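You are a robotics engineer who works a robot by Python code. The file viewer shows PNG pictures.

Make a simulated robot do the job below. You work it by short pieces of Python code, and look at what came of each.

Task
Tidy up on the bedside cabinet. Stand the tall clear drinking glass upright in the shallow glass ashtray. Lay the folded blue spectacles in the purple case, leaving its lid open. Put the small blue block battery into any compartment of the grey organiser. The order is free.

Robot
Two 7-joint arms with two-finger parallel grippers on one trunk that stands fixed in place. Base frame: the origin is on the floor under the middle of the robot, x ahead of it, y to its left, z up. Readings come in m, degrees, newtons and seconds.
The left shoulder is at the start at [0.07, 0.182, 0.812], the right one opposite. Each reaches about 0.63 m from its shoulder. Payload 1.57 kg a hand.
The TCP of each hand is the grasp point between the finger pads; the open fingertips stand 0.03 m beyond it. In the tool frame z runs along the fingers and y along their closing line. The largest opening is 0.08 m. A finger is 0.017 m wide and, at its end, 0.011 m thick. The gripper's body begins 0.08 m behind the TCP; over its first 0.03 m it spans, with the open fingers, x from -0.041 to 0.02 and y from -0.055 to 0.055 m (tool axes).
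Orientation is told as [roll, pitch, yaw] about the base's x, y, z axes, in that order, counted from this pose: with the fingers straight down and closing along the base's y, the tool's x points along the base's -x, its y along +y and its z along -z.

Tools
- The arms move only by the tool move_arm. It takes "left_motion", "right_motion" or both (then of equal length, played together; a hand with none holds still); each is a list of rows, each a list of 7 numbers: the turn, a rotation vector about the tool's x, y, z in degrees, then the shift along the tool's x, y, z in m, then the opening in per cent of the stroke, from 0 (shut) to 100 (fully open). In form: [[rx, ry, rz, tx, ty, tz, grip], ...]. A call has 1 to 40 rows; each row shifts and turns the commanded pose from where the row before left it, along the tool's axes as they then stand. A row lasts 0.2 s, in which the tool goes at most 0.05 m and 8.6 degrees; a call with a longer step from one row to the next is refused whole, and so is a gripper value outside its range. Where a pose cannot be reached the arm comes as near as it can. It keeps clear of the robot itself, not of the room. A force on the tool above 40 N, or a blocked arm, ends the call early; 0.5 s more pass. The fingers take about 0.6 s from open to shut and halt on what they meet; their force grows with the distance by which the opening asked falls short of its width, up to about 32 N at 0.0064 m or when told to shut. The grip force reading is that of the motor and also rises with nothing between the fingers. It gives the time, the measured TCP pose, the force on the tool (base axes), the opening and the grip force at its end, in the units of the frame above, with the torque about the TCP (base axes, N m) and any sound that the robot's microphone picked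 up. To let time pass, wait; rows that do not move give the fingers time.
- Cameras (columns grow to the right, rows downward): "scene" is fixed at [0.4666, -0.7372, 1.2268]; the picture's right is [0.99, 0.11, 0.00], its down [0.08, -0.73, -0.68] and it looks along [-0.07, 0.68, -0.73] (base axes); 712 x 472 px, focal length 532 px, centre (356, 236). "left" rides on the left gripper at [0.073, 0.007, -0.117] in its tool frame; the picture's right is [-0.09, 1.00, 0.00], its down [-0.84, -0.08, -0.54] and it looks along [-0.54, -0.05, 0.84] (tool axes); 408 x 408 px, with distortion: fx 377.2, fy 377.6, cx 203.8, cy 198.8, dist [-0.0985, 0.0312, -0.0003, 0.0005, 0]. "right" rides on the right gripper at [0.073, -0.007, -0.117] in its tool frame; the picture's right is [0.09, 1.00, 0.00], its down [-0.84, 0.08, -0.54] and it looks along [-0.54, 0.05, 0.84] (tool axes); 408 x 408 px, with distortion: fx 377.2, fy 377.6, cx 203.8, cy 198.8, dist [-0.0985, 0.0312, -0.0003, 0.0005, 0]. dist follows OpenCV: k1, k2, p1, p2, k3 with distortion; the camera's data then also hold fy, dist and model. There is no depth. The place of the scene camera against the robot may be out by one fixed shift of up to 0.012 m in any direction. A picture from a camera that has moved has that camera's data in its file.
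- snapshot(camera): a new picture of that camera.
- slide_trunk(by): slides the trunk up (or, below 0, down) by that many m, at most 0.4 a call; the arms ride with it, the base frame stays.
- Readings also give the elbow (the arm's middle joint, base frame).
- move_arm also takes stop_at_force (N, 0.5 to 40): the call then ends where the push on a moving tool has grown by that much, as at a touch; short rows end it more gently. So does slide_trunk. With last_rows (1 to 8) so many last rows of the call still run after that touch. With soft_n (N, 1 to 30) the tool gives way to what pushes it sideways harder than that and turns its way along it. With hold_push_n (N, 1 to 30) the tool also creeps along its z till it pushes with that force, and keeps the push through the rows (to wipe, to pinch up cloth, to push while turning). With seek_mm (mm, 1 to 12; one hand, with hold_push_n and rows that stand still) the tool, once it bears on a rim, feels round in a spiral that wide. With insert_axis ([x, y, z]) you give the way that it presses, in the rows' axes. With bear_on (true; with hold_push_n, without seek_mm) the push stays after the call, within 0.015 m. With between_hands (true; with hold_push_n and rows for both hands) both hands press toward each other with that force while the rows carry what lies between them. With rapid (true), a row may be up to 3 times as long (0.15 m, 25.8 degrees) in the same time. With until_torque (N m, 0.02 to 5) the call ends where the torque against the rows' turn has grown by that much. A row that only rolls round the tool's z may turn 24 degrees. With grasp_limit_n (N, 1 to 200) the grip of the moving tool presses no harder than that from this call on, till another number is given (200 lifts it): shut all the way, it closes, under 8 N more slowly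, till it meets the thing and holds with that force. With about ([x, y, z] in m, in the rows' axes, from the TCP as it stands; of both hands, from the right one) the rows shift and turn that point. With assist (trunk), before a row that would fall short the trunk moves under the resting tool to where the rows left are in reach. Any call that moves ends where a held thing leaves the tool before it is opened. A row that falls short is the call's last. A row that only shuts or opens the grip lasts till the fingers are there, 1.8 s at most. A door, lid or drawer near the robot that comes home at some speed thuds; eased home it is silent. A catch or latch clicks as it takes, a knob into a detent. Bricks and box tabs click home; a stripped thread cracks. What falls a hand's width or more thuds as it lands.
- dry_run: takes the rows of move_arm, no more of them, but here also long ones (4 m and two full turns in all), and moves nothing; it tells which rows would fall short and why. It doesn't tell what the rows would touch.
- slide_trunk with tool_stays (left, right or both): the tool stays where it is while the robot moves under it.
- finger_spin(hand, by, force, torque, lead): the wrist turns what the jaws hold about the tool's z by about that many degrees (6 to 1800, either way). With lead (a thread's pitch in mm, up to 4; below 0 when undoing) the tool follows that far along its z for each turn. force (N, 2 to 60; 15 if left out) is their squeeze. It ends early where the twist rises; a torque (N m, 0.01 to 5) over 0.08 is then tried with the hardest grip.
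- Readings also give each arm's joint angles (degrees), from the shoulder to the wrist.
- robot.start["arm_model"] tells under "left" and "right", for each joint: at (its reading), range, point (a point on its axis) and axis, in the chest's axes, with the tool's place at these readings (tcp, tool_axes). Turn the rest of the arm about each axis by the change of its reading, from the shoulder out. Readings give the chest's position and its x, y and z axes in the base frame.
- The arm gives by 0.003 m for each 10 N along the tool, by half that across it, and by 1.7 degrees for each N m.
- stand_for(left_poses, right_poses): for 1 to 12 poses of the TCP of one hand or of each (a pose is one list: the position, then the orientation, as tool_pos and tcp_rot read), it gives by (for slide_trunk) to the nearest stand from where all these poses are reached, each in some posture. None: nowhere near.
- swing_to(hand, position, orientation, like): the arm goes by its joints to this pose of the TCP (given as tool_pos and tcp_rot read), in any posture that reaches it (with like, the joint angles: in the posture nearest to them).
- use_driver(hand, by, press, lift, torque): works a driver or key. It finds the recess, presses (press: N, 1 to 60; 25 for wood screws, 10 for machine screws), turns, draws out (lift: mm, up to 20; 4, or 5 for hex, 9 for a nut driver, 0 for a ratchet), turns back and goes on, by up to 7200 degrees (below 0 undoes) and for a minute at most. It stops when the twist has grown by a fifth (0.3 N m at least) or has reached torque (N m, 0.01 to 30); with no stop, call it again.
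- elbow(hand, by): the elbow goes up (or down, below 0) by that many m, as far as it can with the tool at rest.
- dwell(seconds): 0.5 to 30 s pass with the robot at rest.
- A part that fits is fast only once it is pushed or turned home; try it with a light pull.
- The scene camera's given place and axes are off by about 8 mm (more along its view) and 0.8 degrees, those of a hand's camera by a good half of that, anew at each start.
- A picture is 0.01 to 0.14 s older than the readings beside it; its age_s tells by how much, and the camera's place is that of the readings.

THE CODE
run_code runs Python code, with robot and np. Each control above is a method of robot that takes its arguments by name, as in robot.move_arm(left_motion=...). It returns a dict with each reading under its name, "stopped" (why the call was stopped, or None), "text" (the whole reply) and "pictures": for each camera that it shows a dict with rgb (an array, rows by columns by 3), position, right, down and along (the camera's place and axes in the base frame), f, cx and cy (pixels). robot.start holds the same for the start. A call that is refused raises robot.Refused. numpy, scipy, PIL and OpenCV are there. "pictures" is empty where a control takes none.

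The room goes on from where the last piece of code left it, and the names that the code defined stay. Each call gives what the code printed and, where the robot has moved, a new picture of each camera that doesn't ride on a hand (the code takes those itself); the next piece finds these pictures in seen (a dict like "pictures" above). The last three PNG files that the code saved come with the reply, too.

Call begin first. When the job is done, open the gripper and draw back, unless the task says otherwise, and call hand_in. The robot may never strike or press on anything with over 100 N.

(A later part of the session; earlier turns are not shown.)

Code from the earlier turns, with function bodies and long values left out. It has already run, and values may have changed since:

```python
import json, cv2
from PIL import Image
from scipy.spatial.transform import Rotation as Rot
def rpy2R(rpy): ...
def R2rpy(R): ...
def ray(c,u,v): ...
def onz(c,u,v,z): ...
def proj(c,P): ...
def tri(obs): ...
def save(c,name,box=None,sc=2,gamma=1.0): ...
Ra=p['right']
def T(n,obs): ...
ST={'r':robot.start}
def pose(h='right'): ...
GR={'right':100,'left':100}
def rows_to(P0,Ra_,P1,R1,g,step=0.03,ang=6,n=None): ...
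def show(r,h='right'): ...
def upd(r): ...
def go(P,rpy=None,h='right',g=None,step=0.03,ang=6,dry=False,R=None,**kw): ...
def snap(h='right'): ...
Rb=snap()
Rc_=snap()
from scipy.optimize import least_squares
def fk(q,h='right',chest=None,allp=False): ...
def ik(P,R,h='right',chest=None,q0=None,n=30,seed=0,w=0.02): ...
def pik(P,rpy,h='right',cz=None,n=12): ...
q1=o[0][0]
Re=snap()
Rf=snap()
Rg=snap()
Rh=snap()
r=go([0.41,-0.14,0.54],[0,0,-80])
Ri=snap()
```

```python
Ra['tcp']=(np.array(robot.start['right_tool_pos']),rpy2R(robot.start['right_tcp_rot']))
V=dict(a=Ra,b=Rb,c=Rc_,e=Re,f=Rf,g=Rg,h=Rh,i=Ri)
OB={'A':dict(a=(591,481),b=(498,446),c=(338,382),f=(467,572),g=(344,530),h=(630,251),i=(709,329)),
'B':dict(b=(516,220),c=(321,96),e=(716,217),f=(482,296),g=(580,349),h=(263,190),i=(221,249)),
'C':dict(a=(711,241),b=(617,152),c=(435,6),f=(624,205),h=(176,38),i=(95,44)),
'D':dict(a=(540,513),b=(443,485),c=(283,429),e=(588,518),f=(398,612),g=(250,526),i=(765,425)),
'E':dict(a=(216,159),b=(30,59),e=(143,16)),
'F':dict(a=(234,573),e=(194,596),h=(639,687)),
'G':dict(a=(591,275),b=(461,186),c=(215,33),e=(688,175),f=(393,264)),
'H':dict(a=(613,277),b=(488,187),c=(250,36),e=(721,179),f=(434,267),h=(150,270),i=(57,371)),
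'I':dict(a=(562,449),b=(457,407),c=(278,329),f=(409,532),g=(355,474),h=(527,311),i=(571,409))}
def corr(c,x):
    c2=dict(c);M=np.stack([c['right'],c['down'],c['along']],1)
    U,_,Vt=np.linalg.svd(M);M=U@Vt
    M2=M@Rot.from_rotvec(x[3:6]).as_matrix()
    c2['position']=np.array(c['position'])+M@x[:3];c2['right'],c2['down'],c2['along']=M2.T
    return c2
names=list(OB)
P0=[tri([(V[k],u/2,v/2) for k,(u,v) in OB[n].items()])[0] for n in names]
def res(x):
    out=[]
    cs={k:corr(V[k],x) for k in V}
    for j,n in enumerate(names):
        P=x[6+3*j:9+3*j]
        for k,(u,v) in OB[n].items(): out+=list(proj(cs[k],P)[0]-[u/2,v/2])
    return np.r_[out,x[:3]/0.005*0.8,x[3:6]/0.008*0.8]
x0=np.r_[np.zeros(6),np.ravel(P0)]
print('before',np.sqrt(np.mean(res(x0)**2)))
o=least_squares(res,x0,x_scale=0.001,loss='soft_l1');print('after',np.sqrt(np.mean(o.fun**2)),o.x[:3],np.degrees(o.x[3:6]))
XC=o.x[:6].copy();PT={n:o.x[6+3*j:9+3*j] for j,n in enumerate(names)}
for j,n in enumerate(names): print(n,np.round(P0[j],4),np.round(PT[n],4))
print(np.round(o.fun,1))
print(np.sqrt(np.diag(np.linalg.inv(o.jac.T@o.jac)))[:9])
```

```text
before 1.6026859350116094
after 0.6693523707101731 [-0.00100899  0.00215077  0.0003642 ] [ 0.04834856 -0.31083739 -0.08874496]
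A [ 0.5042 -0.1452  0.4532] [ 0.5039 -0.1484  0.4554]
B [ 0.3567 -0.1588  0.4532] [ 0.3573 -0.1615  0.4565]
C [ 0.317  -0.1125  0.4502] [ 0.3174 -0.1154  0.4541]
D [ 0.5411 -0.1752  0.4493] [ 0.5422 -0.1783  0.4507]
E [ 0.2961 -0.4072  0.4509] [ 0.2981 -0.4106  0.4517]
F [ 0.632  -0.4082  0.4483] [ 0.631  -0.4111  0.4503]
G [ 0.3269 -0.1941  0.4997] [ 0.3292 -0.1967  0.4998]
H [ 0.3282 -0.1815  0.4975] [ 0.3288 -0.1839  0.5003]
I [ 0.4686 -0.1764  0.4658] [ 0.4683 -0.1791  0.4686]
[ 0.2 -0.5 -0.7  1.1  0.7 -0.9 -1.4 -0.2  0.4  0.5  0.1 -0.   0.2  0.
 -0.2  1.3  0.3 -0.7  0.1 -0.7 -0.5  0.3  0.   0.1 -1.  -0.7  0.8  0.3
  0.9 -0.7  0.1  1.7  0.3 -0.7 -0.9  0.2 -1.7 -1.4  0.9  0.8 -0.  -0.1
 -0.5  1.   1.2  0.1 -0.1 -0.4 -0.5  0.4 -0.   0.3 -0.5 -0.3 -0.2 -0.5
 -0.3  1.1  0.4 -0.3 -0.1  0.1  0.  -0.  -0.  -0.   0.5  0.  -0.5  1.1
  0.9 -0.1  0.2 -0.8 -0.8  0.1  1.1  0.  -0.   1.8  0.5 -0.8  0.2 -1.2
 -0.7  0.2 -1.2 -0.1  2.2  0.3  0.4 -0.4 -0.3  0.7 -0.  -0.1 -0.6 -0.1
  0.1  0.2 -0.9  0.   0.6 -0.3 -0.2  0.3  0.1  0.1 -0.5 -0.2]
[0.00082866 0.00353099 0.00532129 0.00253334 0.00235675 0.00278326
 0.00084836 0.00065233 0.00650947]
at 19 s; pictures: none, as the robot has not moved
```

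```python
r=go([0.40,-0.15,0.66],[0,0,-40])
r=go([0.44,-0.16,0.66],[0,0,0],dry=True)
r=go([0.44,-0.16,0.66],[0,0,0])
Rj=snap();save(Rj,'r1.png',gamma=0.8)
r=go([0.36,-0.20,0.58],[0,-25,0],dry=True)
r=go([0.36,-0.20,0.58],[0,-25,0])
Rk=snap();save(Rk,'r2.png',gamma=0.8)
```

```text
t 20.5 pos [0.4002, -0.15, 0.6589] rot [0.1, -0.1, -39.7] F [-0.2, 1.1, 0.2] T [0.01, 0.01, 0.01] w 0.0801 gf 0.1 stopped None
   joints [100.5, 36.4, -91.3, 87.9, 98.1, -95.1, 91.5] elbow [0.2578, -0.2928, 0.8487] chest [0.0023, 0.0002, 0.8155] {}
every row is in reach
t 22.4 pos [0.4421, -0.1589, 0.6597] rot [0.1, 0.7, -0.1] F [-0.3, -1.5, 0.0] T [-0.01, -0.01, 0.01] w 0.0801 gf 0.1 stopped None
   joints [98.2, 28.2, -89.1, 66.1, 95.1, -97.6, 38.4] elbow [0.2732, -0.2644, 0.842] chest [0.0026, 0.0003, 0.8155] {}
every row is in reach
t 23.9 pos [0.359, -0.2028, 0.5789] rot [-0.4, -25.8, -0.1] F [-0.2, 0.5, -0.1] T [-0.02, 0.01, -0.01] w 0.0801 gf 0.1 stopped None
   joints [87.8, 68.1, -101.5, 135.2, 54.6, -72.9, 73.8] elbow [0.1688, -0.3751, 0.8046] chest [0.0014, 0.0003, 0.812] {}
at 24 s; pictures: scene, r1.png, r2.png
```

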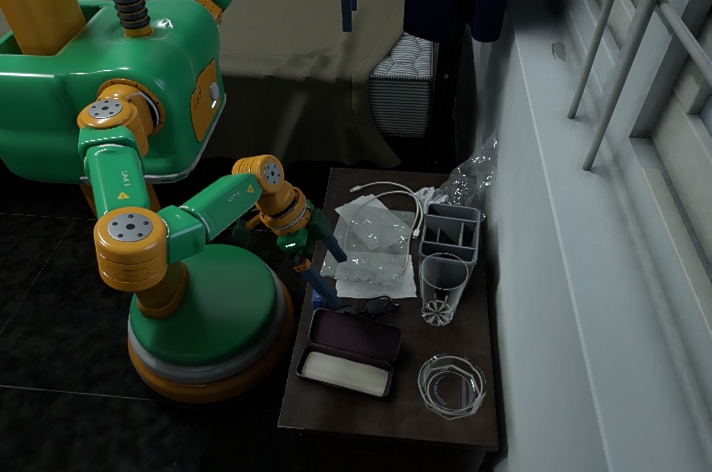

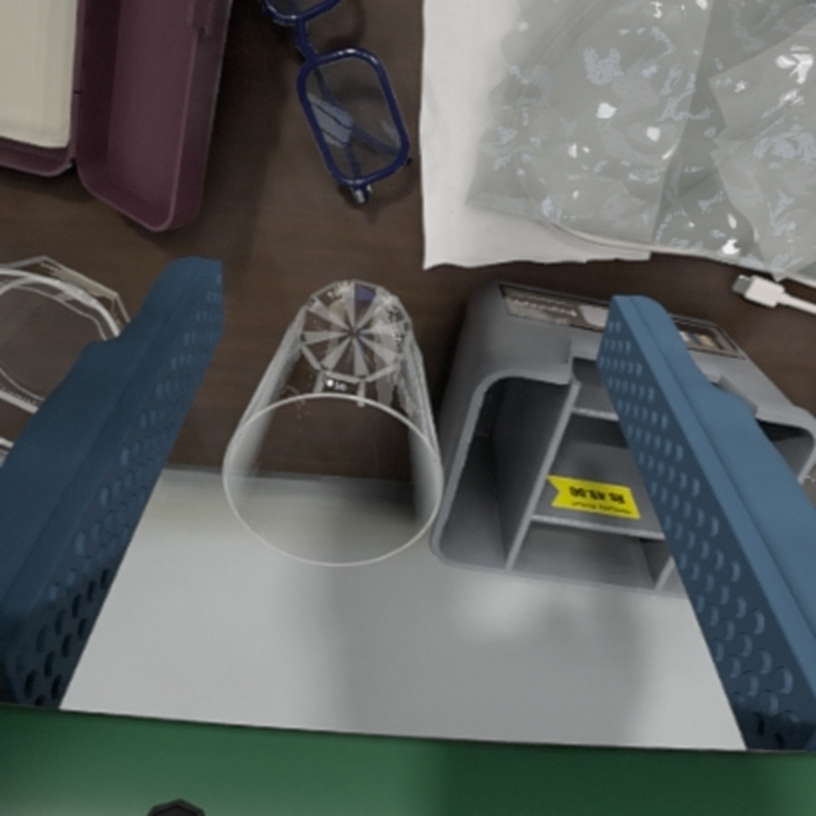

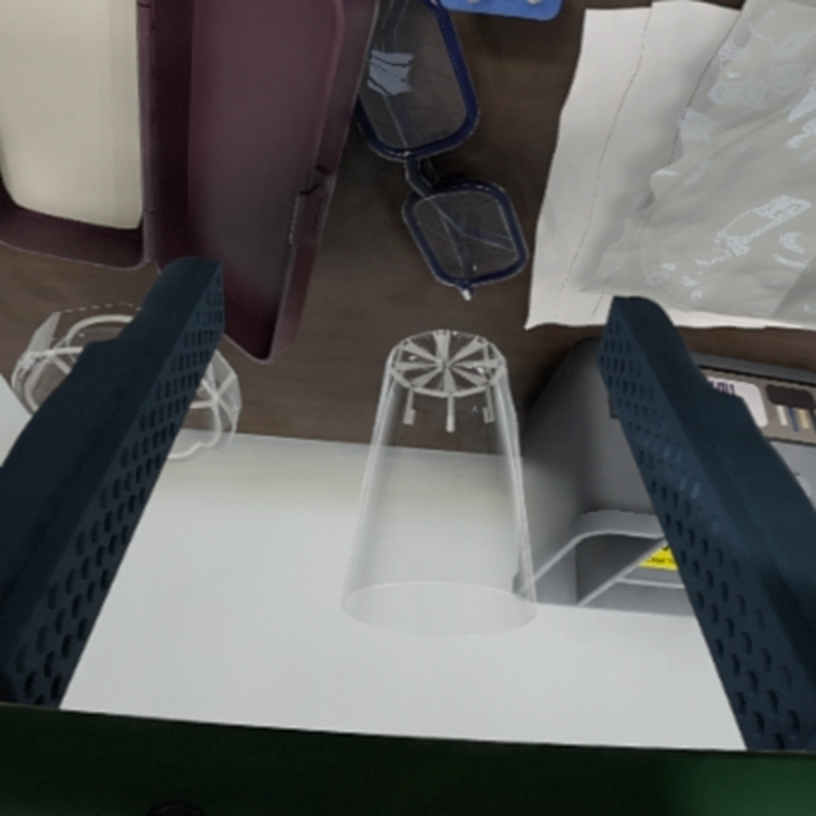

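```python
V.update(j=Rj,k=Rk)
OB['A'].update(j=(425,269),k=(526,329));OB['B'].update(k=(586,9));OB['D'].update(j=(352,332),k=(446,367));OB['I'].update(j=(361,197),k=(467,295))
x0=np.r_[XC,np.ravel([PT[n] for n in names])]
o=least_squares(res,x0,x_scale=0.001,loss='soft_l1');print('after',np.sqrt(np.mean(o.fun**2)),o.x[:3],np.degrees(o.x[3:6]))
XC=o.x[:6].copy();PT={n:o.x[6+3*j:9+3*j] for j,n in enumerate(names)}
for n in names: print(n,np.round(PT[n],4))
print(np.sqrt(np.diag(np.linalg.inv(o.jac.T@o.jac)))[:9])
C={k:corr(V[k],XC) for k in V}
def T2(n,**obs):
    P,e=tri([(C[k],u/2,v/2) for k,(u,v) in obs.items()]);print(n,np.round(P,4),np.round(e,1).tolist());return P
def fitcirc(obs,x0):
    def f(x):
        out=[]
        for k,pts in obs.items():
            th=np.linspace(0,2*np.pi,720)
            Q=proj(C[k],np.c_[x[0]+x[3]*np.cos(th),x[1]+x[3]*np.sin(th),0*th+x[2]])
            for u,v in pts:
                d=np.linalg.norm(Q-[u/2,v/2],axis=1);i=d.argmin();tn=Q[(i+1)%719]-Q[i-1 if i else 718];tn/=np.linalg.norm(tn)
                e=np.array([u/2,v/2])-Q[i];out.append(tn[0]*e[1]-tn[1]*e[0])
        return np.array(out)
    o=least_squares(f,x0,x_scale=0.001,diff_step=1e-4);print(np.round(o.x,4),np.round(o.fun,1));return o.x
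GT=fitcirc({'j':[(225,473),(335,564),(441,490),(330,395)],'c':[(161,572),(250,642),(333,590),(245,522)],'b':[(377,623),(447,671),(522,625),(450,577)],'k':[(341,602),(440,633),(537,610),(440,583)],'a':[(504,643),(562,678),(626,635),(565,599)]},[0.54,-0.178,0.57,0.035])
GB=fitcirc({'j':[(352,282),(300,335),(408,335)],'f':[(398,578),(346,612),(452,612)],'e':[(590,483),(543,520),(637,520)],'k':[(446,331),(389,365),(505,367)]},[0.54,-0.178,0.451,0.025])
AT=fitcirc({'e':[(227,555),(322,620),(416,560)],'a':[(263,540),(335,590),(407,545)],'h':[(498,620),(590,680),(690,605)]},[0.56,-0.33,0.48,0.05])
AB=fitcirc({'e':[(268,527),(325,570),(386,530)],'a':[(294,520),(335,550),(381,525)],'h':[(523,592),(580,623),(652,580)]},[0.56,-0.33,0.46,0.035])
T2('org divider1 back',j=(508,568),c=(406,638),b=(559,665),k=(580,603))
T2('org divider1 front',j=(575,380),c=(443,502),b=(608,560))
T2('org notch',j=(571,342),c=(446,472),b=(608,530),f=(605,681))
```

```text
after 0.7112507446015274 [-0.00162719  0.00154488  0.00095648] [-0.00134841 -0.19340293 -0.20051251]
A [ 0.5033 -0.1479  0.4556]
B [ 0.3571 -0.1615  0.4558]
C [ 0.3173 -0.1156  0.4537]
D [ 0.5416 -0.1779  0.451 ]
E [ 0.2986 -0.4106  0.4511]
F [ 0.6313 -0.4103  0.4501]
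G [ 0.3292 -0.1968  0.499 ]
H [ 0.3288 -0.1841  0.4996]
I [ 0.4681 -0.1787  0.4686]
[0.00075082 0.00119479 0.00118189 0.00240933 0.00209896 0.00244274
 0.0007254  0.00052727 0.00157567]
[ 0.5398 -0.1781  0.5708  0.0379] [ 0.2 -0.4 -0.3 -0.2 -0.   0.7 -0.7 -0.9 -0.2 -1.5  0.8  0.5  0.4 -1.
  1.6 -0.8  0.5  0.5 -0.5 -0.7]
[ 0.5402 -0.1775  0.4535  0.0271] [-0.2 -0.1 -1.8  0.1 -0.2  0.8 -0.3  0.2  0.3  0.3  0.2  0.8]
[ 0.5589 -0.3287  0.4797  0.0507] [ 1.1  0.2  1.1  0.9 -0.2  1.1 -1.6 -0.4 -1.6]
[ 0.5608 -0.3283  0.4527  0.0344] [-0.4  0.6  0.1 -0.5 -0.7 -1.2  0.7 -0.2  0.9]
org divider1 back [ 0.5964 -0.1035  0.5465] [[0.9, -0.4], [0.6, -1.3], [-0.6, 1.1], [-0.6, 0.3]]
org divider1 front [ 0.5017 -0.0965  0.5503] [[-0.2, 1.0], [-0.6, -0.7], [0.6, -0.0]]
org notch [ 0.505  -0.0911  0.5191] [[0.3, 3.5], [2.0, -4.6], [-1.2, -2.3], [-0.7, 5.2]]
at 24 s; pictures: none, as the robot has not moved
```

```python
def ortho(c,z,xr,yr,res=0.0004,gamma=0.7,grid=0.01,lab=True):
    # image: columns = +y, rows = +x
    xs=np.arange(xr[0],xr[1],res);ys=np.arange(yr[0],yr[1],res)
    X,Y=np.meshgrid(xs,ys,indexing='ij')
    Pq=np.c_[X.ravel(),Y.ravel(),np.full(X.size,z)]-np.array(c['position'])
    a=Pq@c['along'];x=Pq@c['right']/a;y=Pq@c['down']/a
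    if 'dist' in c:
        k1,k2,p1,p2,_=c['dist'];r2=x*x+y*y;s_=1+k1*r2+k2*r2*r2
        x,y=x*s_+2*p1*x*y+p2*(r2+2*x*x),y*s_+p1*(r2+2*y*y)+2*p2*x*y
    u=(x*c['f']+c['cx']-0.25).reshape(X.shape).astype(np.float32);v=(y*c.get('fy',c['f'])+c['cy']-0.25).reshape(X.shape).astype(np.float32)
    im=cv2.remap(np.ascontiguousarray(c['rgb']),u,v,cv2.INTER_CUBIC)
    im=(255*(im/255.)**gamma).astype(np.uint8).copy()
    if grid:
        ov=im.copy()
        for gx in np.arange(np.ceil(xr[0]/grid),xr[1]/grid)*grid:
            i=int(round((gx-xr[0])/res));cv2.line(ov,(0,i),(im.shape[1],i),(0,255,255),1)
        for gy in np.arange(np.ceil(yr[0]/grid),yr[1]/grid)*grid:
            j=int(round((gy-yr[0])/res));cv2.line(ov,(j,0),(j,im.shape[0]),(0,255,255),1)
        im=cv2.addWeighted(im,0.85,ov,0.15,0)
        for gx in np.arange(np.ceil(xr[0]/0.02),xr[1]/0.02)*0.02:
            cv2.putText(im,'%.2f'%gx,(0,int((gx-xr[0])/res)+4),0,0.4,(255,60,60),1)
        for gy in np.arange(np.ceil(yr[0]/0.02),yr[1]/0.02)*0.02:
            cv2.putText(im,'%.2f'%gy,(int((gy-yr[0])/res)-22,12),0,0.4,(255,60,60),1)
    return im
def sv(ims,name): Image.fromarray(np.concatenate(ims,1) if isinstance(ims,list) else ims).save(name)
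sv([ortho(C[k],0.549,(0.46,0.64),(-0.23,0.04)) for k in 'cj'],'o1.png')
sv([ortho(C[k],0.451,(0.46,0.64),(-0.23,0.04)) for k in 'cj'],'o2.png')
sv([ortho(C[k],0.468,(0.30,0.52),(-0.27,-0.13),res=0.0003) for k in 'cfi'],'o3.png')
```

```text
at 24 s; pictures: o1.png, o2.png, o3.png
```

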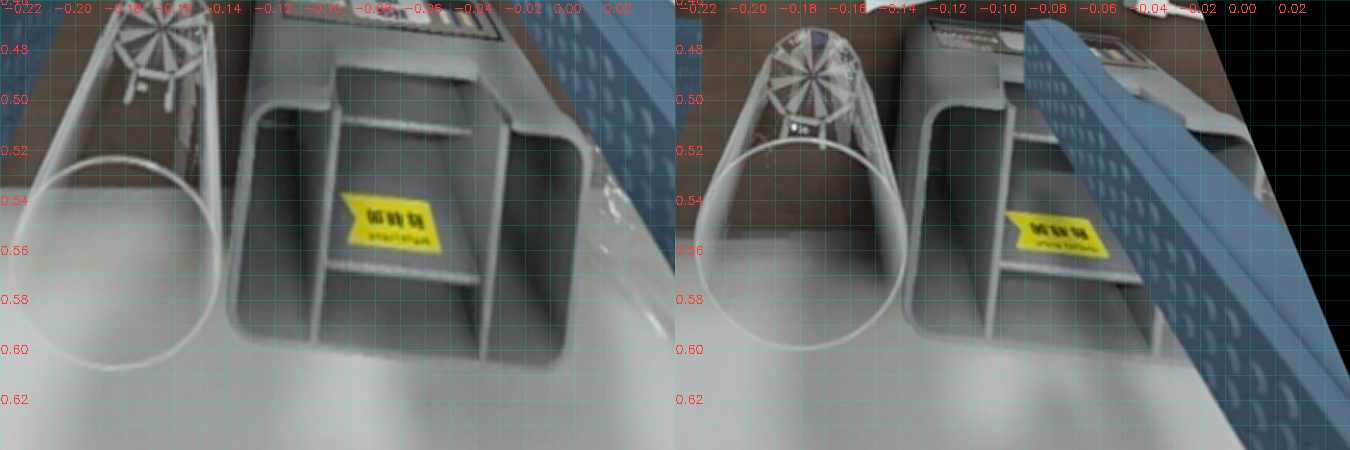

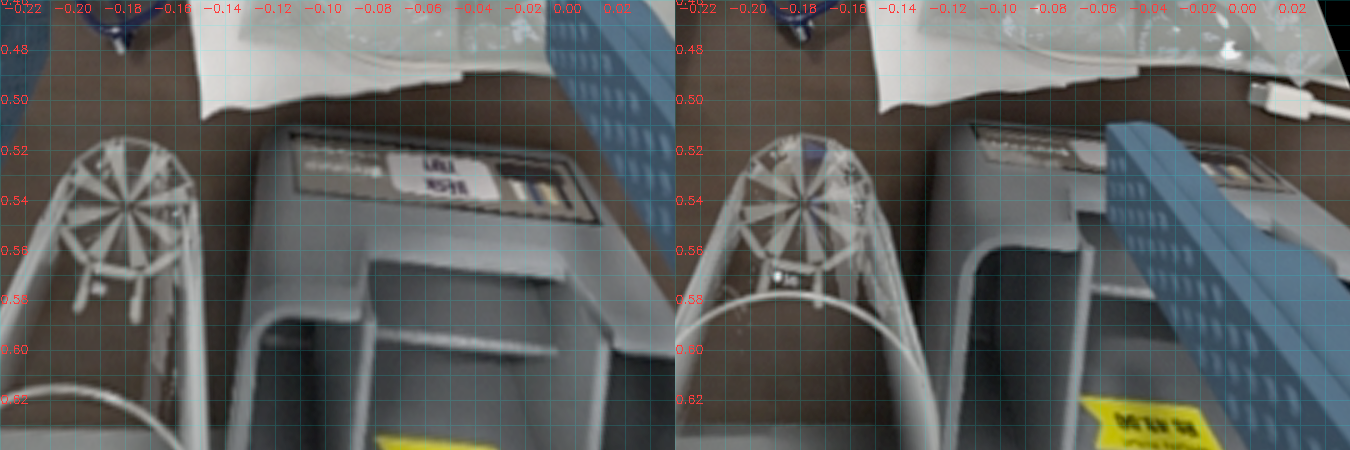

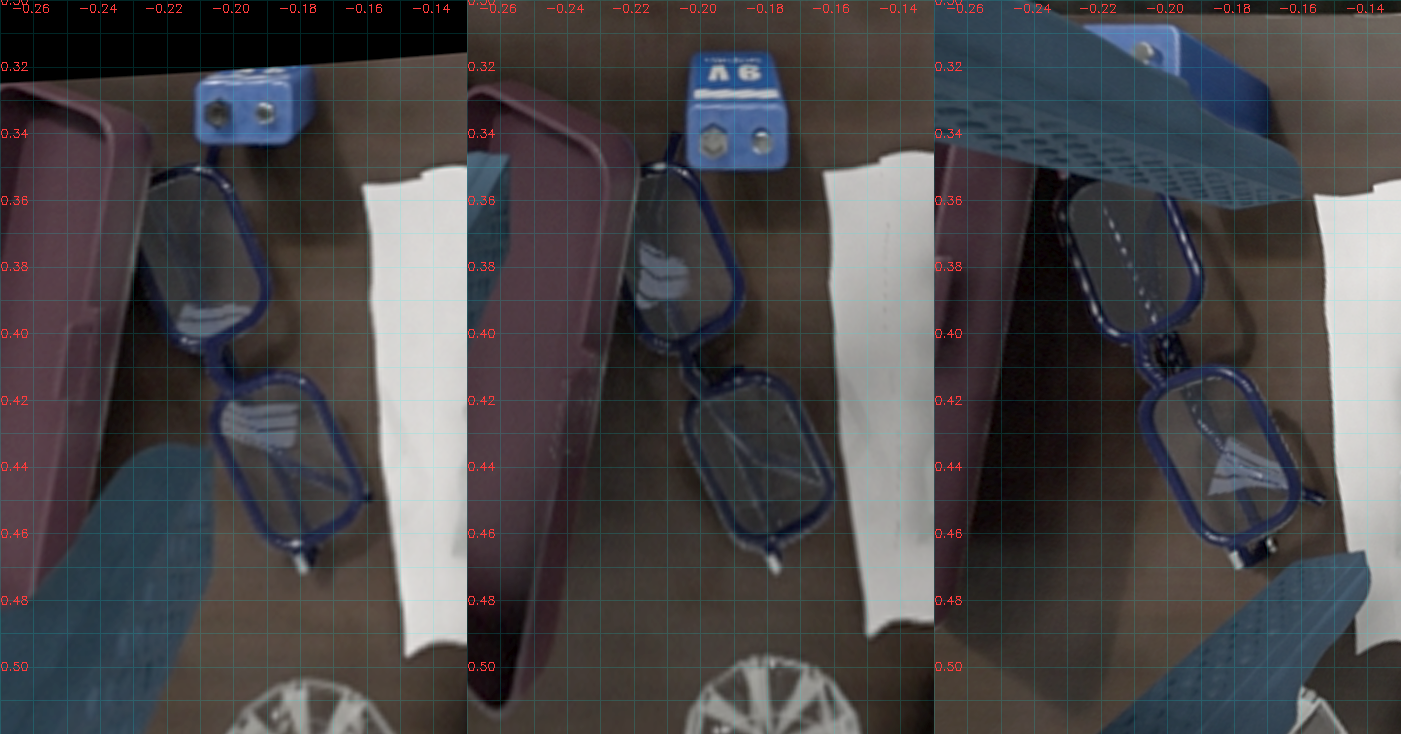

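```python
sv([ortho(C[k],0.475,(0.29,0.52),(-0.38,-0.19),res=0.0004) for k in 'egb'],'o1.png')
sv([ortho(C[k],0.53,(0.29,0.52),(-0.34,-0.15),res=0.0004) for k in 'egh'],'o2.png')
T2('lid latch',e=(568,328),g=(413,341),c=(129,198),f=(278,435),h=(303,433),i=(271,582),k=(307,215))
T2('pad corner',e=(376,388),g=(158,247),a=(376,415),h=(385,578),i=(383,703))
T2('hinge mark near',e=(458,204),g=(402,142),c=(37,69))
T2('hinge mark far',e=(410,345),g=(218,249),c=(37,253),j=(77,93))
```

```text
lid latch [ 0.3922 -0.2318  0.5086] [[0.3, -0.8], [-0.3, 0.8], [1.0, 0.1], [-1.9, 1.3], [-1.7, 0.7], [1.7, -1.1], [0.5, -0.9]]
pad corner [ 0.4417 -0.3082  0.4904] [[-2.1, 1.6], [1.3, 0.9], [-1.2, 2.1], [-2.5, -6.3], [-0.8, 2.9]]
hinge mark near [ 0.3554 -0.279   0.4744] [[0.2, -2.6], [2.5, -1.5], [-0.1, 5.1]]
hinge mark far [ 0.4339 -0.2928  0.4693] [[-1.2, 5.3], [1.5, -2.3], [1.1, -2.2], [0.4, -1.1]]
at 24 s; pictures: o1.png, o2.png
```

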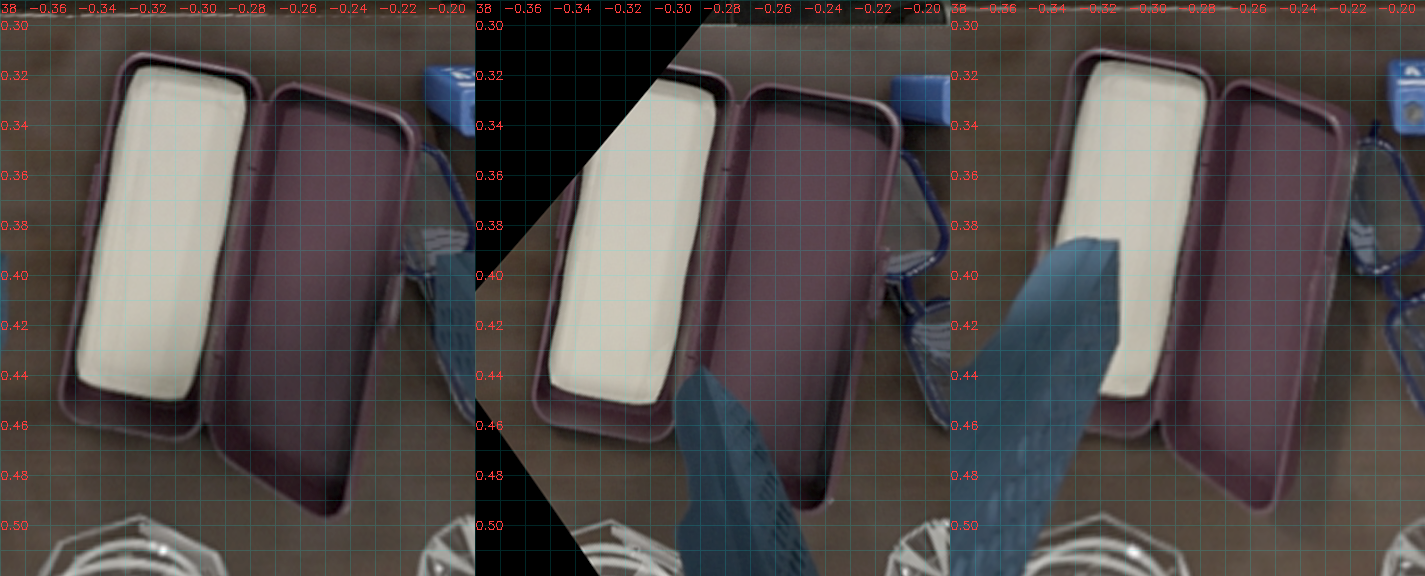

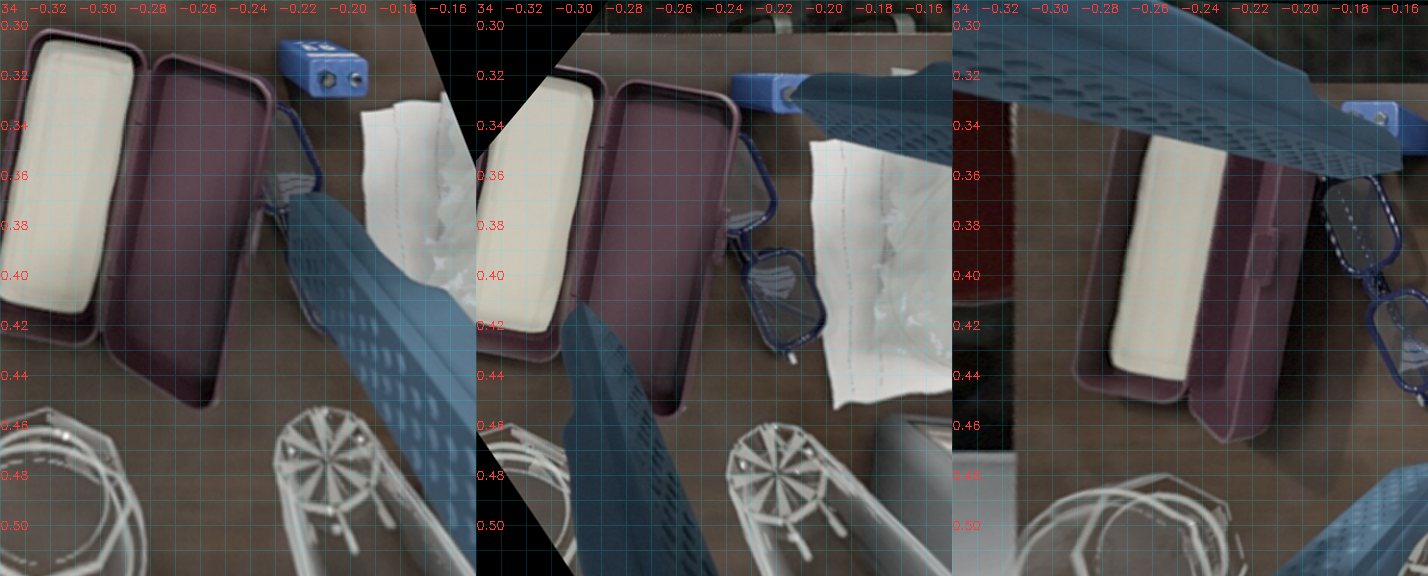

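```python
G=np.array([0.5402,-0.178,0.525]);Rg_=rpy2R([0,-50,55]);zt=Rg_[:,2];print(zt,Rg_[:,1])
Pg=G-0.014*zt;Ppre=Pg-0.09*zt
for cz in (0.74,0.70):
    ch=np.array([0.001,0,cz])
    for P,R in ((Pg,Rg_),(Ppre,Rg_),(Pg+[0,0,0.05],Rg_),(np.array([0.55,-0.3285,0.54]),rpy2R([0,-50,10]))):
        o=ik(P,R,chest=ch,q0=np.array(ST['r']['right_joint angles']));print(cz,np.round(P,3),np.round(o[0][0]),np.round(o[0][2],2),round(o[0][3],3))
r=go([0.40,-0.27,0.64],[0,-30,20],dry=True)
r=go([0.40,-0.27,0.64],[0,-30,20])
r=upd(robot.slide_trunk(by=-0.10,tool_stays='right'));show(r);show(r,'left')
```

```text
[ 0.43938504  0.62750687 -0.64278761] [-8.19152044e-01  5.73576436e-01 -5.55111512e-17]
0.74 [ 0.534 -0.187  0.534] [ 69.  41. -64.  47. 114. -60. -65.] [ 0.24 -0.31  0.68] 0.003
0.74 [ 0.495 -0.243  0.592] [ 74.  58. -65.  61. 119. -68. -61.] [ 0.2  -0.36  0.71] 0.003
0.74 [ 0.534 -0.187  0.584] [ 73.  42. -58.  52. 107. -67. -56.] [ 0.24 -0.31  0.7 ] 0.0
0.74 [ 0.55  -0.328  0.54 ] [ 63.  59. -65.  69.  81. -37.  -5.] [ 0.19 -0.36  0.69] 0.0
0.7 [ 0.534 -0.187  0.534] [ 74.  43. -65.  52. 114. -63. -59.] [ 0.24 -0.32  0.66] 0.001
0.7 [ 0.495 -0.243  0.592] [ 78.  57. -59.  60. 114. -75. -55.] [ 0.21 -0.35  0.68] 0.002
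0.7 [ 0.534 -0.187  0.584] [ 77.  41. -54.  52. 103. -73. -51.] [ 0.24 -0.31  0.67] 0.001
0.7 [ 0.55  -0.328  0.54 ] [ 69.  61. -63.  72.  80. -44.  -3.] [ 0.19 -0.36  0.66] 0.001
every row is in reach
t 25.2 pos [0.4004, -0.2692, 0.6399] rot [0.2, -29.6, 20.1] F [-1.0, 0.4, 0.8] T [-0.02, -0.03, 0.01] w 0.0801 gf 0.0 stopped None
   joints [96.4, 82.5, -94.0, 115.5, 84.9, -62.9, 14.4] elbow [0.1209, -0.3956, 0.8155] chest [0.0015, 0.0001, 0.8119] {}
t 27.2 pos [0.4007, -0.269, 0.6401] rot [0.2, -29.4, 20.0] F [-0.3, 0.1, -0.2] T [0.02, -0.04, -0.01] w 0.0801 gf 0.0 stopped None
   joints [111.6, 76.6, -86.0, 107.8, 96.4, -83.2, 12.9] elbow [0.1379, -0.3889, 0.7416] chest [0.0012, -0.0009, 0.716] {}
t 27.2 pos [0.3436, 0.2617, 0.7069] rot [-0.1, 0.1, 0.1] F [0.7, 0.3, -0.1] T [-0.01, 0.04, 0.0] w 0.0799 gf 0.0 stopped None
   joints [136.8, 51.6, -105.8, 81.9, -64.0, 115.0, -147.9] elbow [0.1799, 0.3415, 0.8236] chest [0.0012, -0.0009, 0.716] {}
at 27 s; pictures: scene
```

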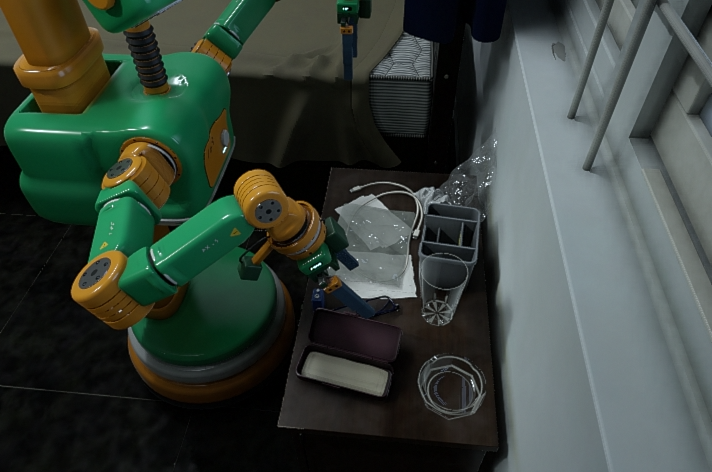

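```python
def csnap(h='right'):
    return corr(snap(h),XC)
def circ(c0,r,n=60):
    th=np.linspace(0,2*np.pi,n);return np.c_[c0[0]+r*np.cos(th),c0[1]+r*np.sin(th),0*th+c0[2]]
def over(c,name,curves=(),sc=2.5,gamma=0.8):
    im=(255*(c['rgb']/255.)**gamma).astype(np.uint8)
    im=cv2.resize(im,None,fx=sc,fy=sc,interpolation=cv2.INTER_CUBIC)
    for cu in curves:
        for q in proj(c,cu): 
            if np.all(np.abs(q)<2000): cv2.circle(im,(int(q[0]*sc),int(q[1]*sc)),1,(255,0,0),-1)
    Image.fromarray(im).save(name)
r=go([0.46,-0.28,0.63],R=Rg_)
c1=csnap();over(c1,'r1.png',[circ(GT,GT[3]),circ(GB,GB[3])])
r=go(Ppre,R=Rg_,step=0.015)
c2=csnap();over(c2,'r2.png',[circ(GT,GT[3]),circ(GB,GB[3])])
```

```text
t 29.0 pos [0.4607, -0.2782, 0.63] rot [0.0, -50.5, 55.4] F [-0.3, 0.6, -0.4] T [-0.02, 0.01, -0.01] w 0.0801 gf 0.1 stopped None
   joints [94.1, 68.2, -81.7, 64.6, 129.5, -74.9, -60.7] elbow [0.1711, -0.3782, 0.7266] chest [0.0015, -0.0011, 0.716] {}
t 31.0 pos [0.4945, -0.2441, 0.5928] rot [-0.4, -49.8, 55.1] F [0.0, 0.1, 0.3] T [-0.02, 0.0, -0.02] w 0.0801 gf 0.0 stopped None
   joints [87.9, 60.2, -82.4, 62.8, 128.1, -65.3, -60.4] elbow [0.1983, -0.358, 0.714] chest [0.0015, -0.0009, 0.716] {}
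at 31 s; pictures: scene, r1.png, r2.png
```

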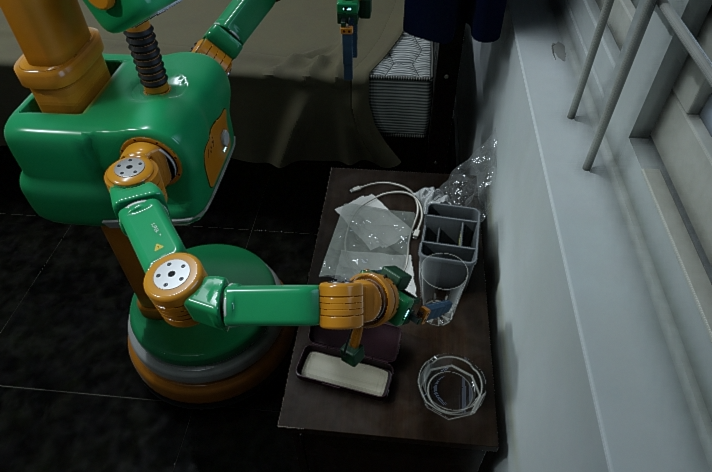

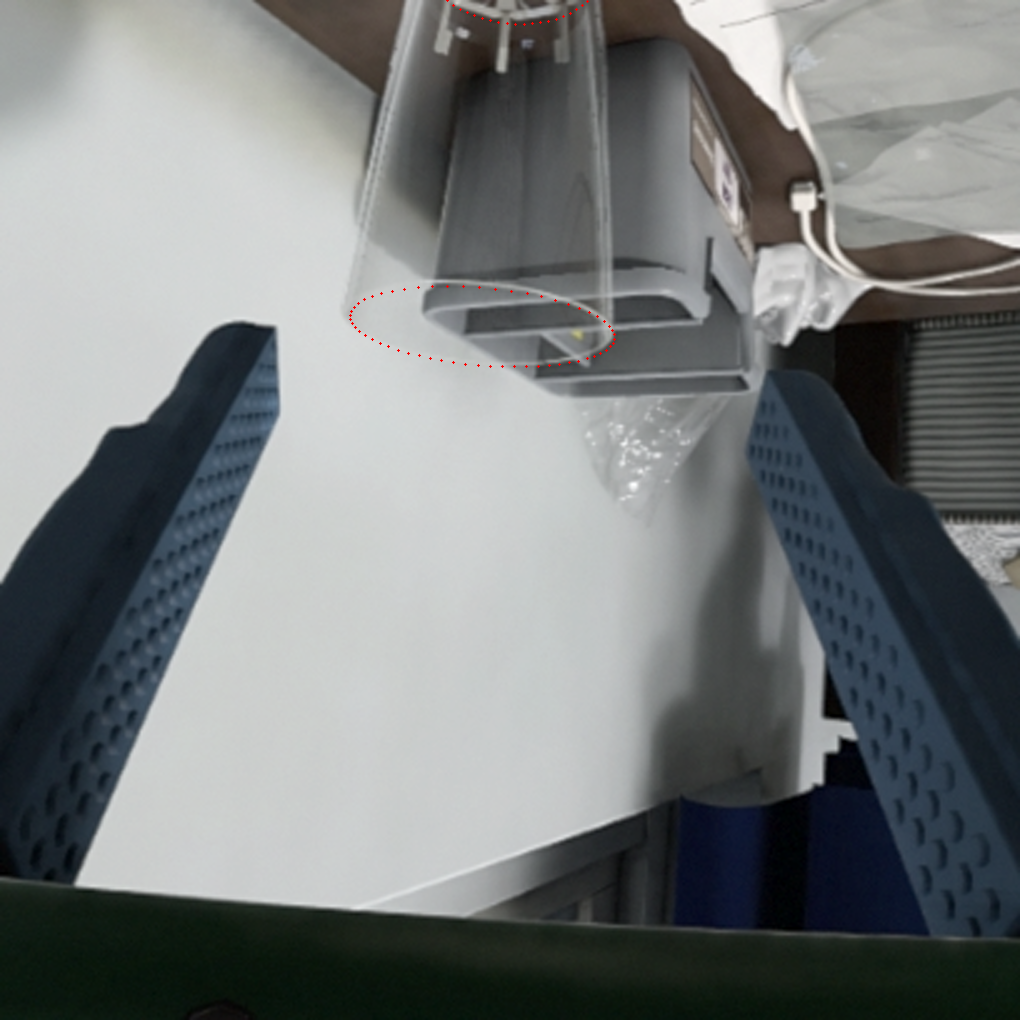

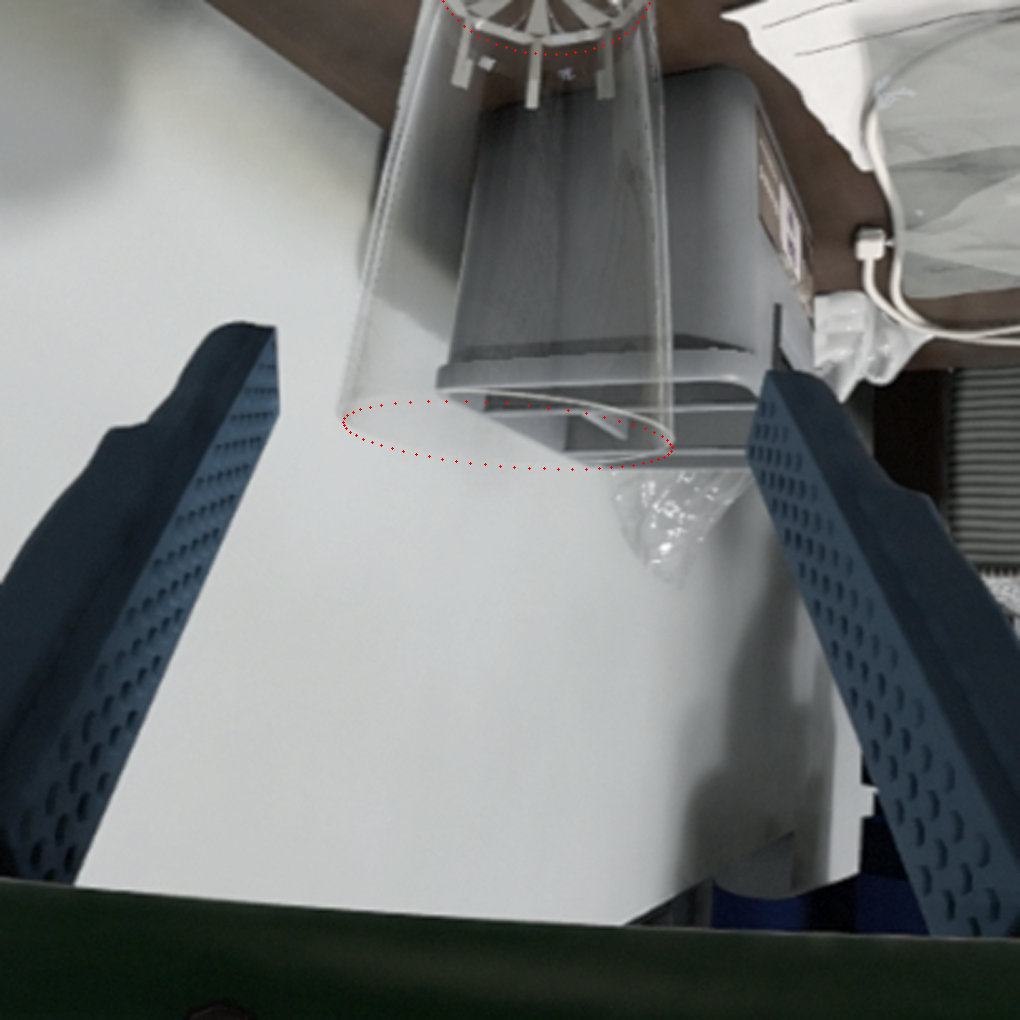

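```python
def fingers(c,w=0.08):
    P,R=c['tcp'];out=[]
    for s_ in (-1,1):
        pts=[[x,s_*w/2,0.03] for x in np.linspace(-0.0085,0.0085,8)]+[[x,s_*w/2,z] for x in (-0.0085,0.0085) for z in np.linspace(-0.04,0.03,15)]
        out.append(P+np.array(pts)@R.T)
    return out
r=go(Pg-0.04*zt,R=Rg_,step=0.01,stop_at_force=4)
c3=csnap();over(c3,'r2.png',[circ(GT,GT[3]),circ(GB,GB[3]),circ(G,0.034)]+fingers(c3))
```

```text
t 33.5 pos [0.517, -0.2115, 0.5592] rot [-0.4, -49.8, 55.1] F [0.3, 0.2, 0.3] T [-0.03, -0.01, -0.03] w 0.0801 gf 0.0 stopped None
   joints [82.8, 53.0, -82.3, 59.8, 127.1, -58.8, -60.9] elbow [0.2175, -0.3434, 0.701] chest [0.0016, -0.0008, 0.716] {}
at 34 s; pictures: scene, r2.png
```

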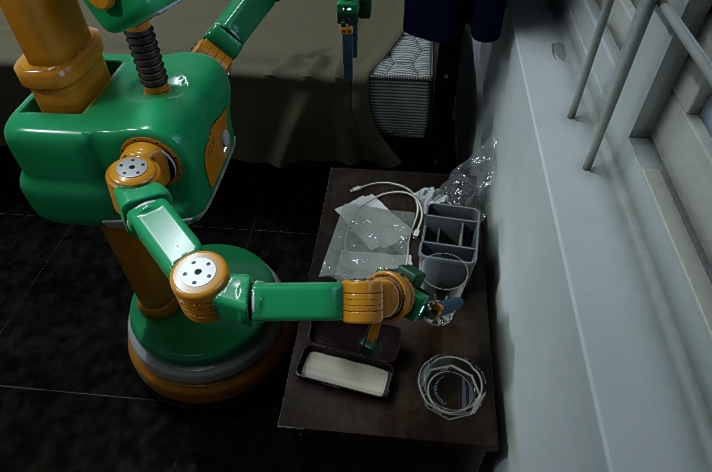

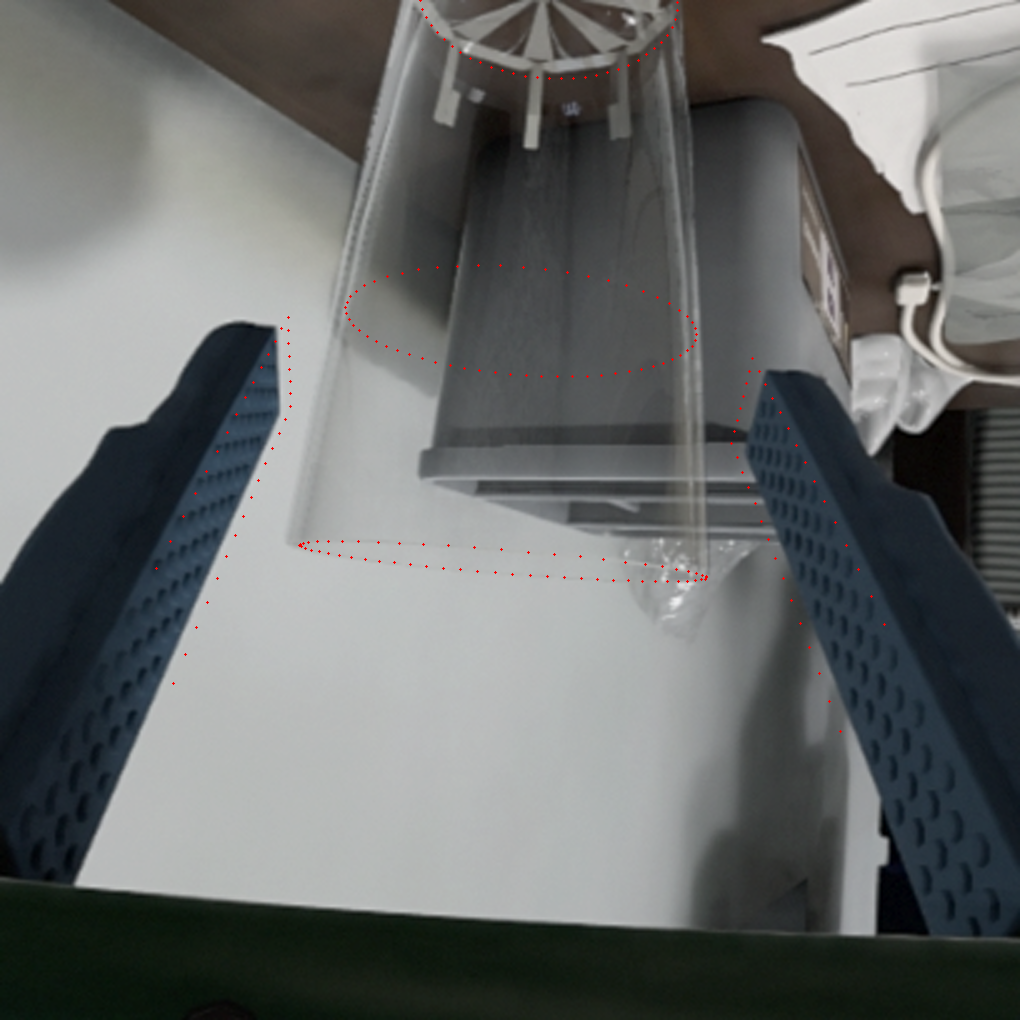

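```python
Pg2=Pg-0.001*Rg_[:,1]
r=go(Pg2,R=Rg_,step=0.008,stop_at_force=3)
c4=csnap();over(c4,'r2.png',[circ(GT,GT[3]),circ(GB,GB[3]),circ(G,0.034)]+fingers(c4))
sc=snap('scene');save(sc,'s.png',box=(300,190,520,430),sc=4,gamma=0.7)
```

```text
t 35.5 pos [0.5344, -0.1877, 0.535] rot [0.4, -50.4, 54.8] F [0.2, -0.2, -0.2] T [0.0, 0.01, -0.02] w 0.0801 gf 0.1 stopped None
   joints [79.1, 44.9, -81.3, 51.8, 127.2, -56.4, -63.7] elbow [0.2348, -0.3223, 0.6864] chest [0.0017, -0.0007, 0.716] {}
at 36 s; pictures: scene, r2.png, s.png
```

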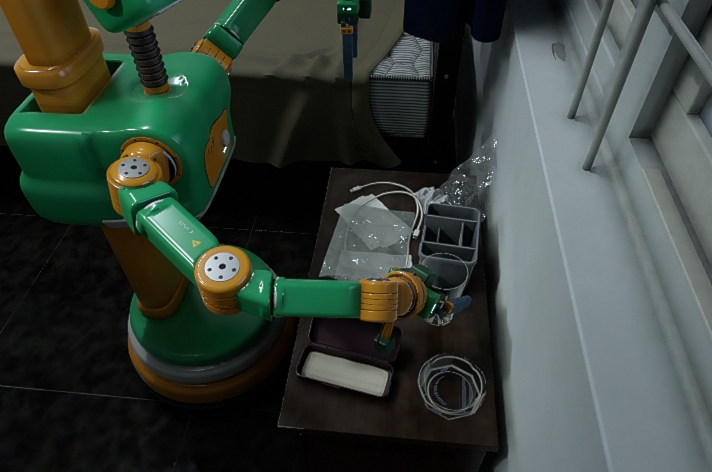

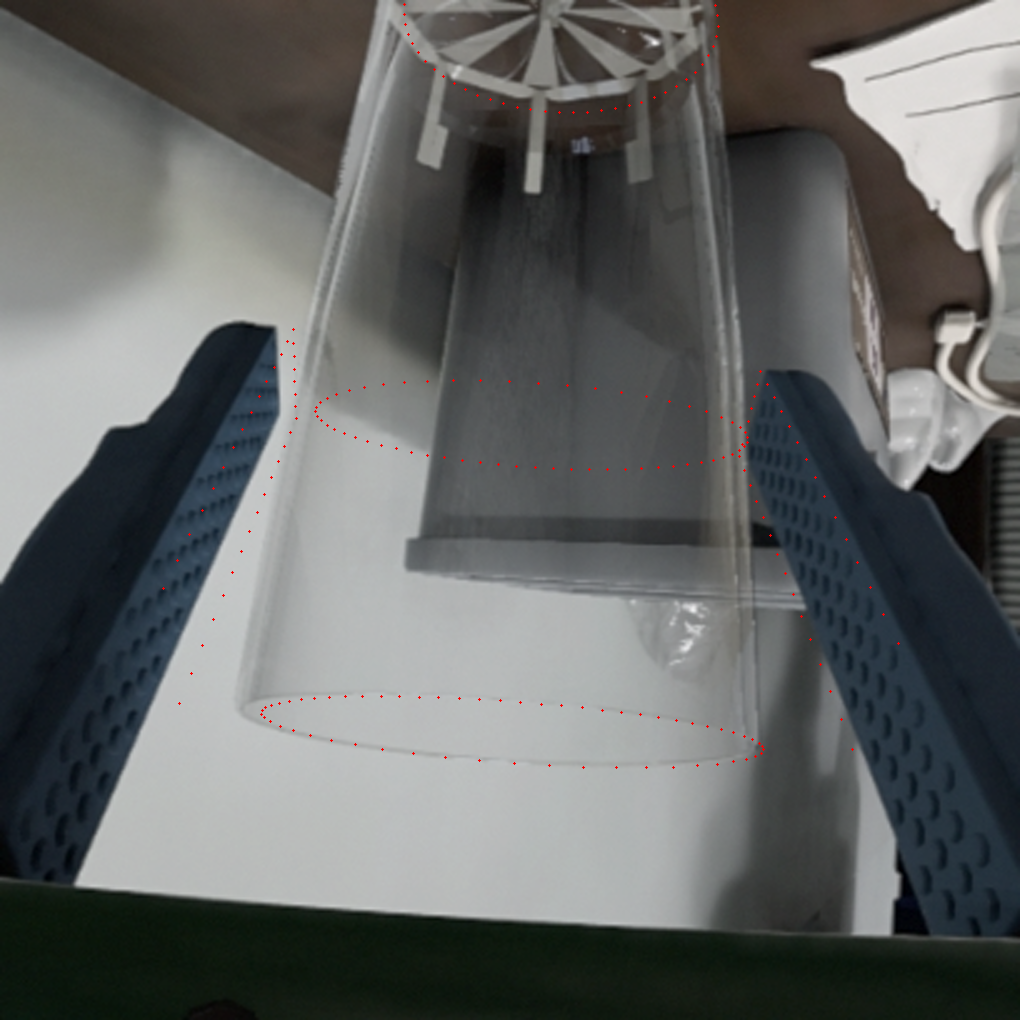

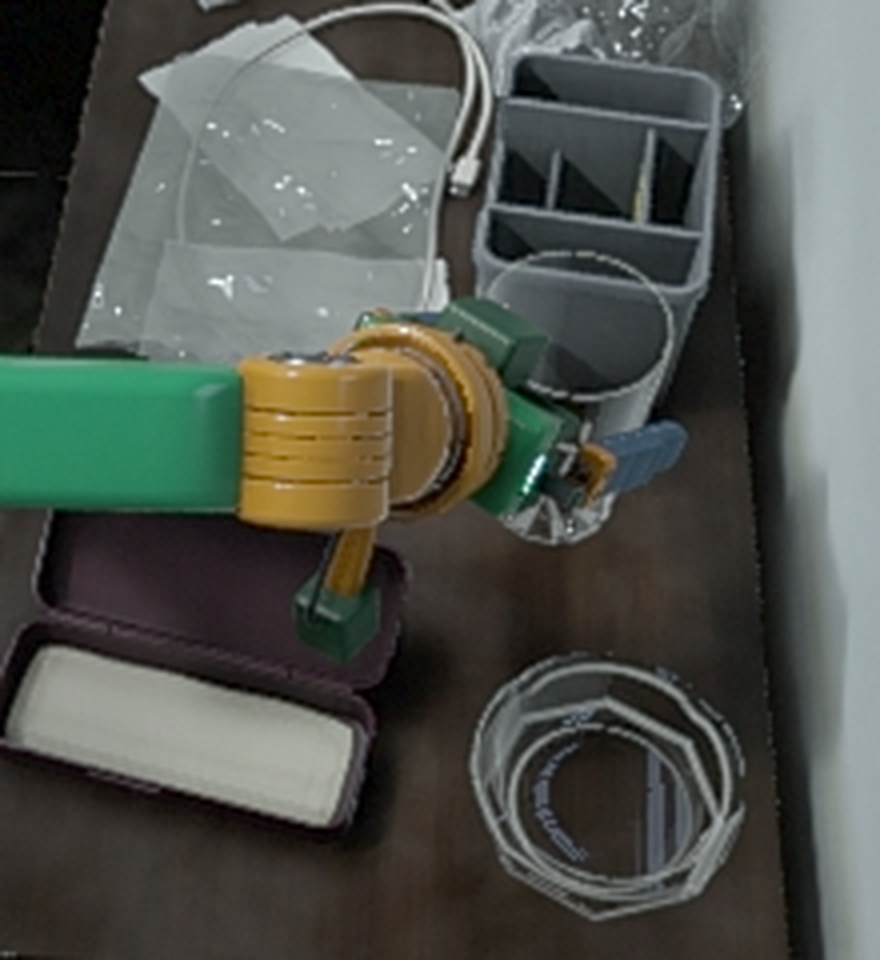

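```python
def grip(g,h='right',n=2,**kw):
    GR[h]=g
    r=upd(robot.move_arm(**{h+'_motion':[[0,0,0,0,0,0,g]]*n},**kw));show(r,h);return r
r=grip(0,grasp_limit_n=15,n=4)
print(r['text'][-600:])
c5=csnap();over(c5,'r2.png',[circ(GT,GT[3]),circ(GB,GB[3])])
```

```text
t 36.9 pos [0.5349, -0.1878, 0.5342] rot [0.5, -50.2, 54.6] F [0.2, 0.6, 2.0] T [0.02, -0.04, 0.03] w 0.0714 gf 12.4 stopped None
   joints [79.2, 44.9, -81.2, 51.6, 127.2, -56.7, -63.7] elbow [0.2385, -0.3178, 0.6887] chest [0.0015, -0.0006, 0.716] {}
bow: [0.1799, 0.3415, 0.8236]
right_tool_pos: [0.5349, -0.1878, 0.5342]
right_tcp_rot: [0.5, -50.2, 54.6]
right_force: [0.2, 0.6, 2.0]
right_mean force: [0.25, 0.18, 0.68]
right_ft_torque: [0.02, -0.04, 0.03]
right_grip_width: 0.0714
right_gripper_force: 12.4
right_joint angles: [79.2, 44.9, -81.2, 51.6, 127.2, -56.7, -63.7]
right_elbow: [0.2385, -0.3178, 0.6887]
right joints allow a turn about the tool's z of: [250.0, -110.0]
trunk travel left (down, up): [-0.35, 0.59]
chest position: [0.0015, -0.0006, 0.716]
chest axes: [[1.0, 0.0001, -0.0027], [-0.0001, 1.0, -0.0002], [0.0027, 0.0002, 1.0]]
at 37 s; pictures: scene, r2.png
```

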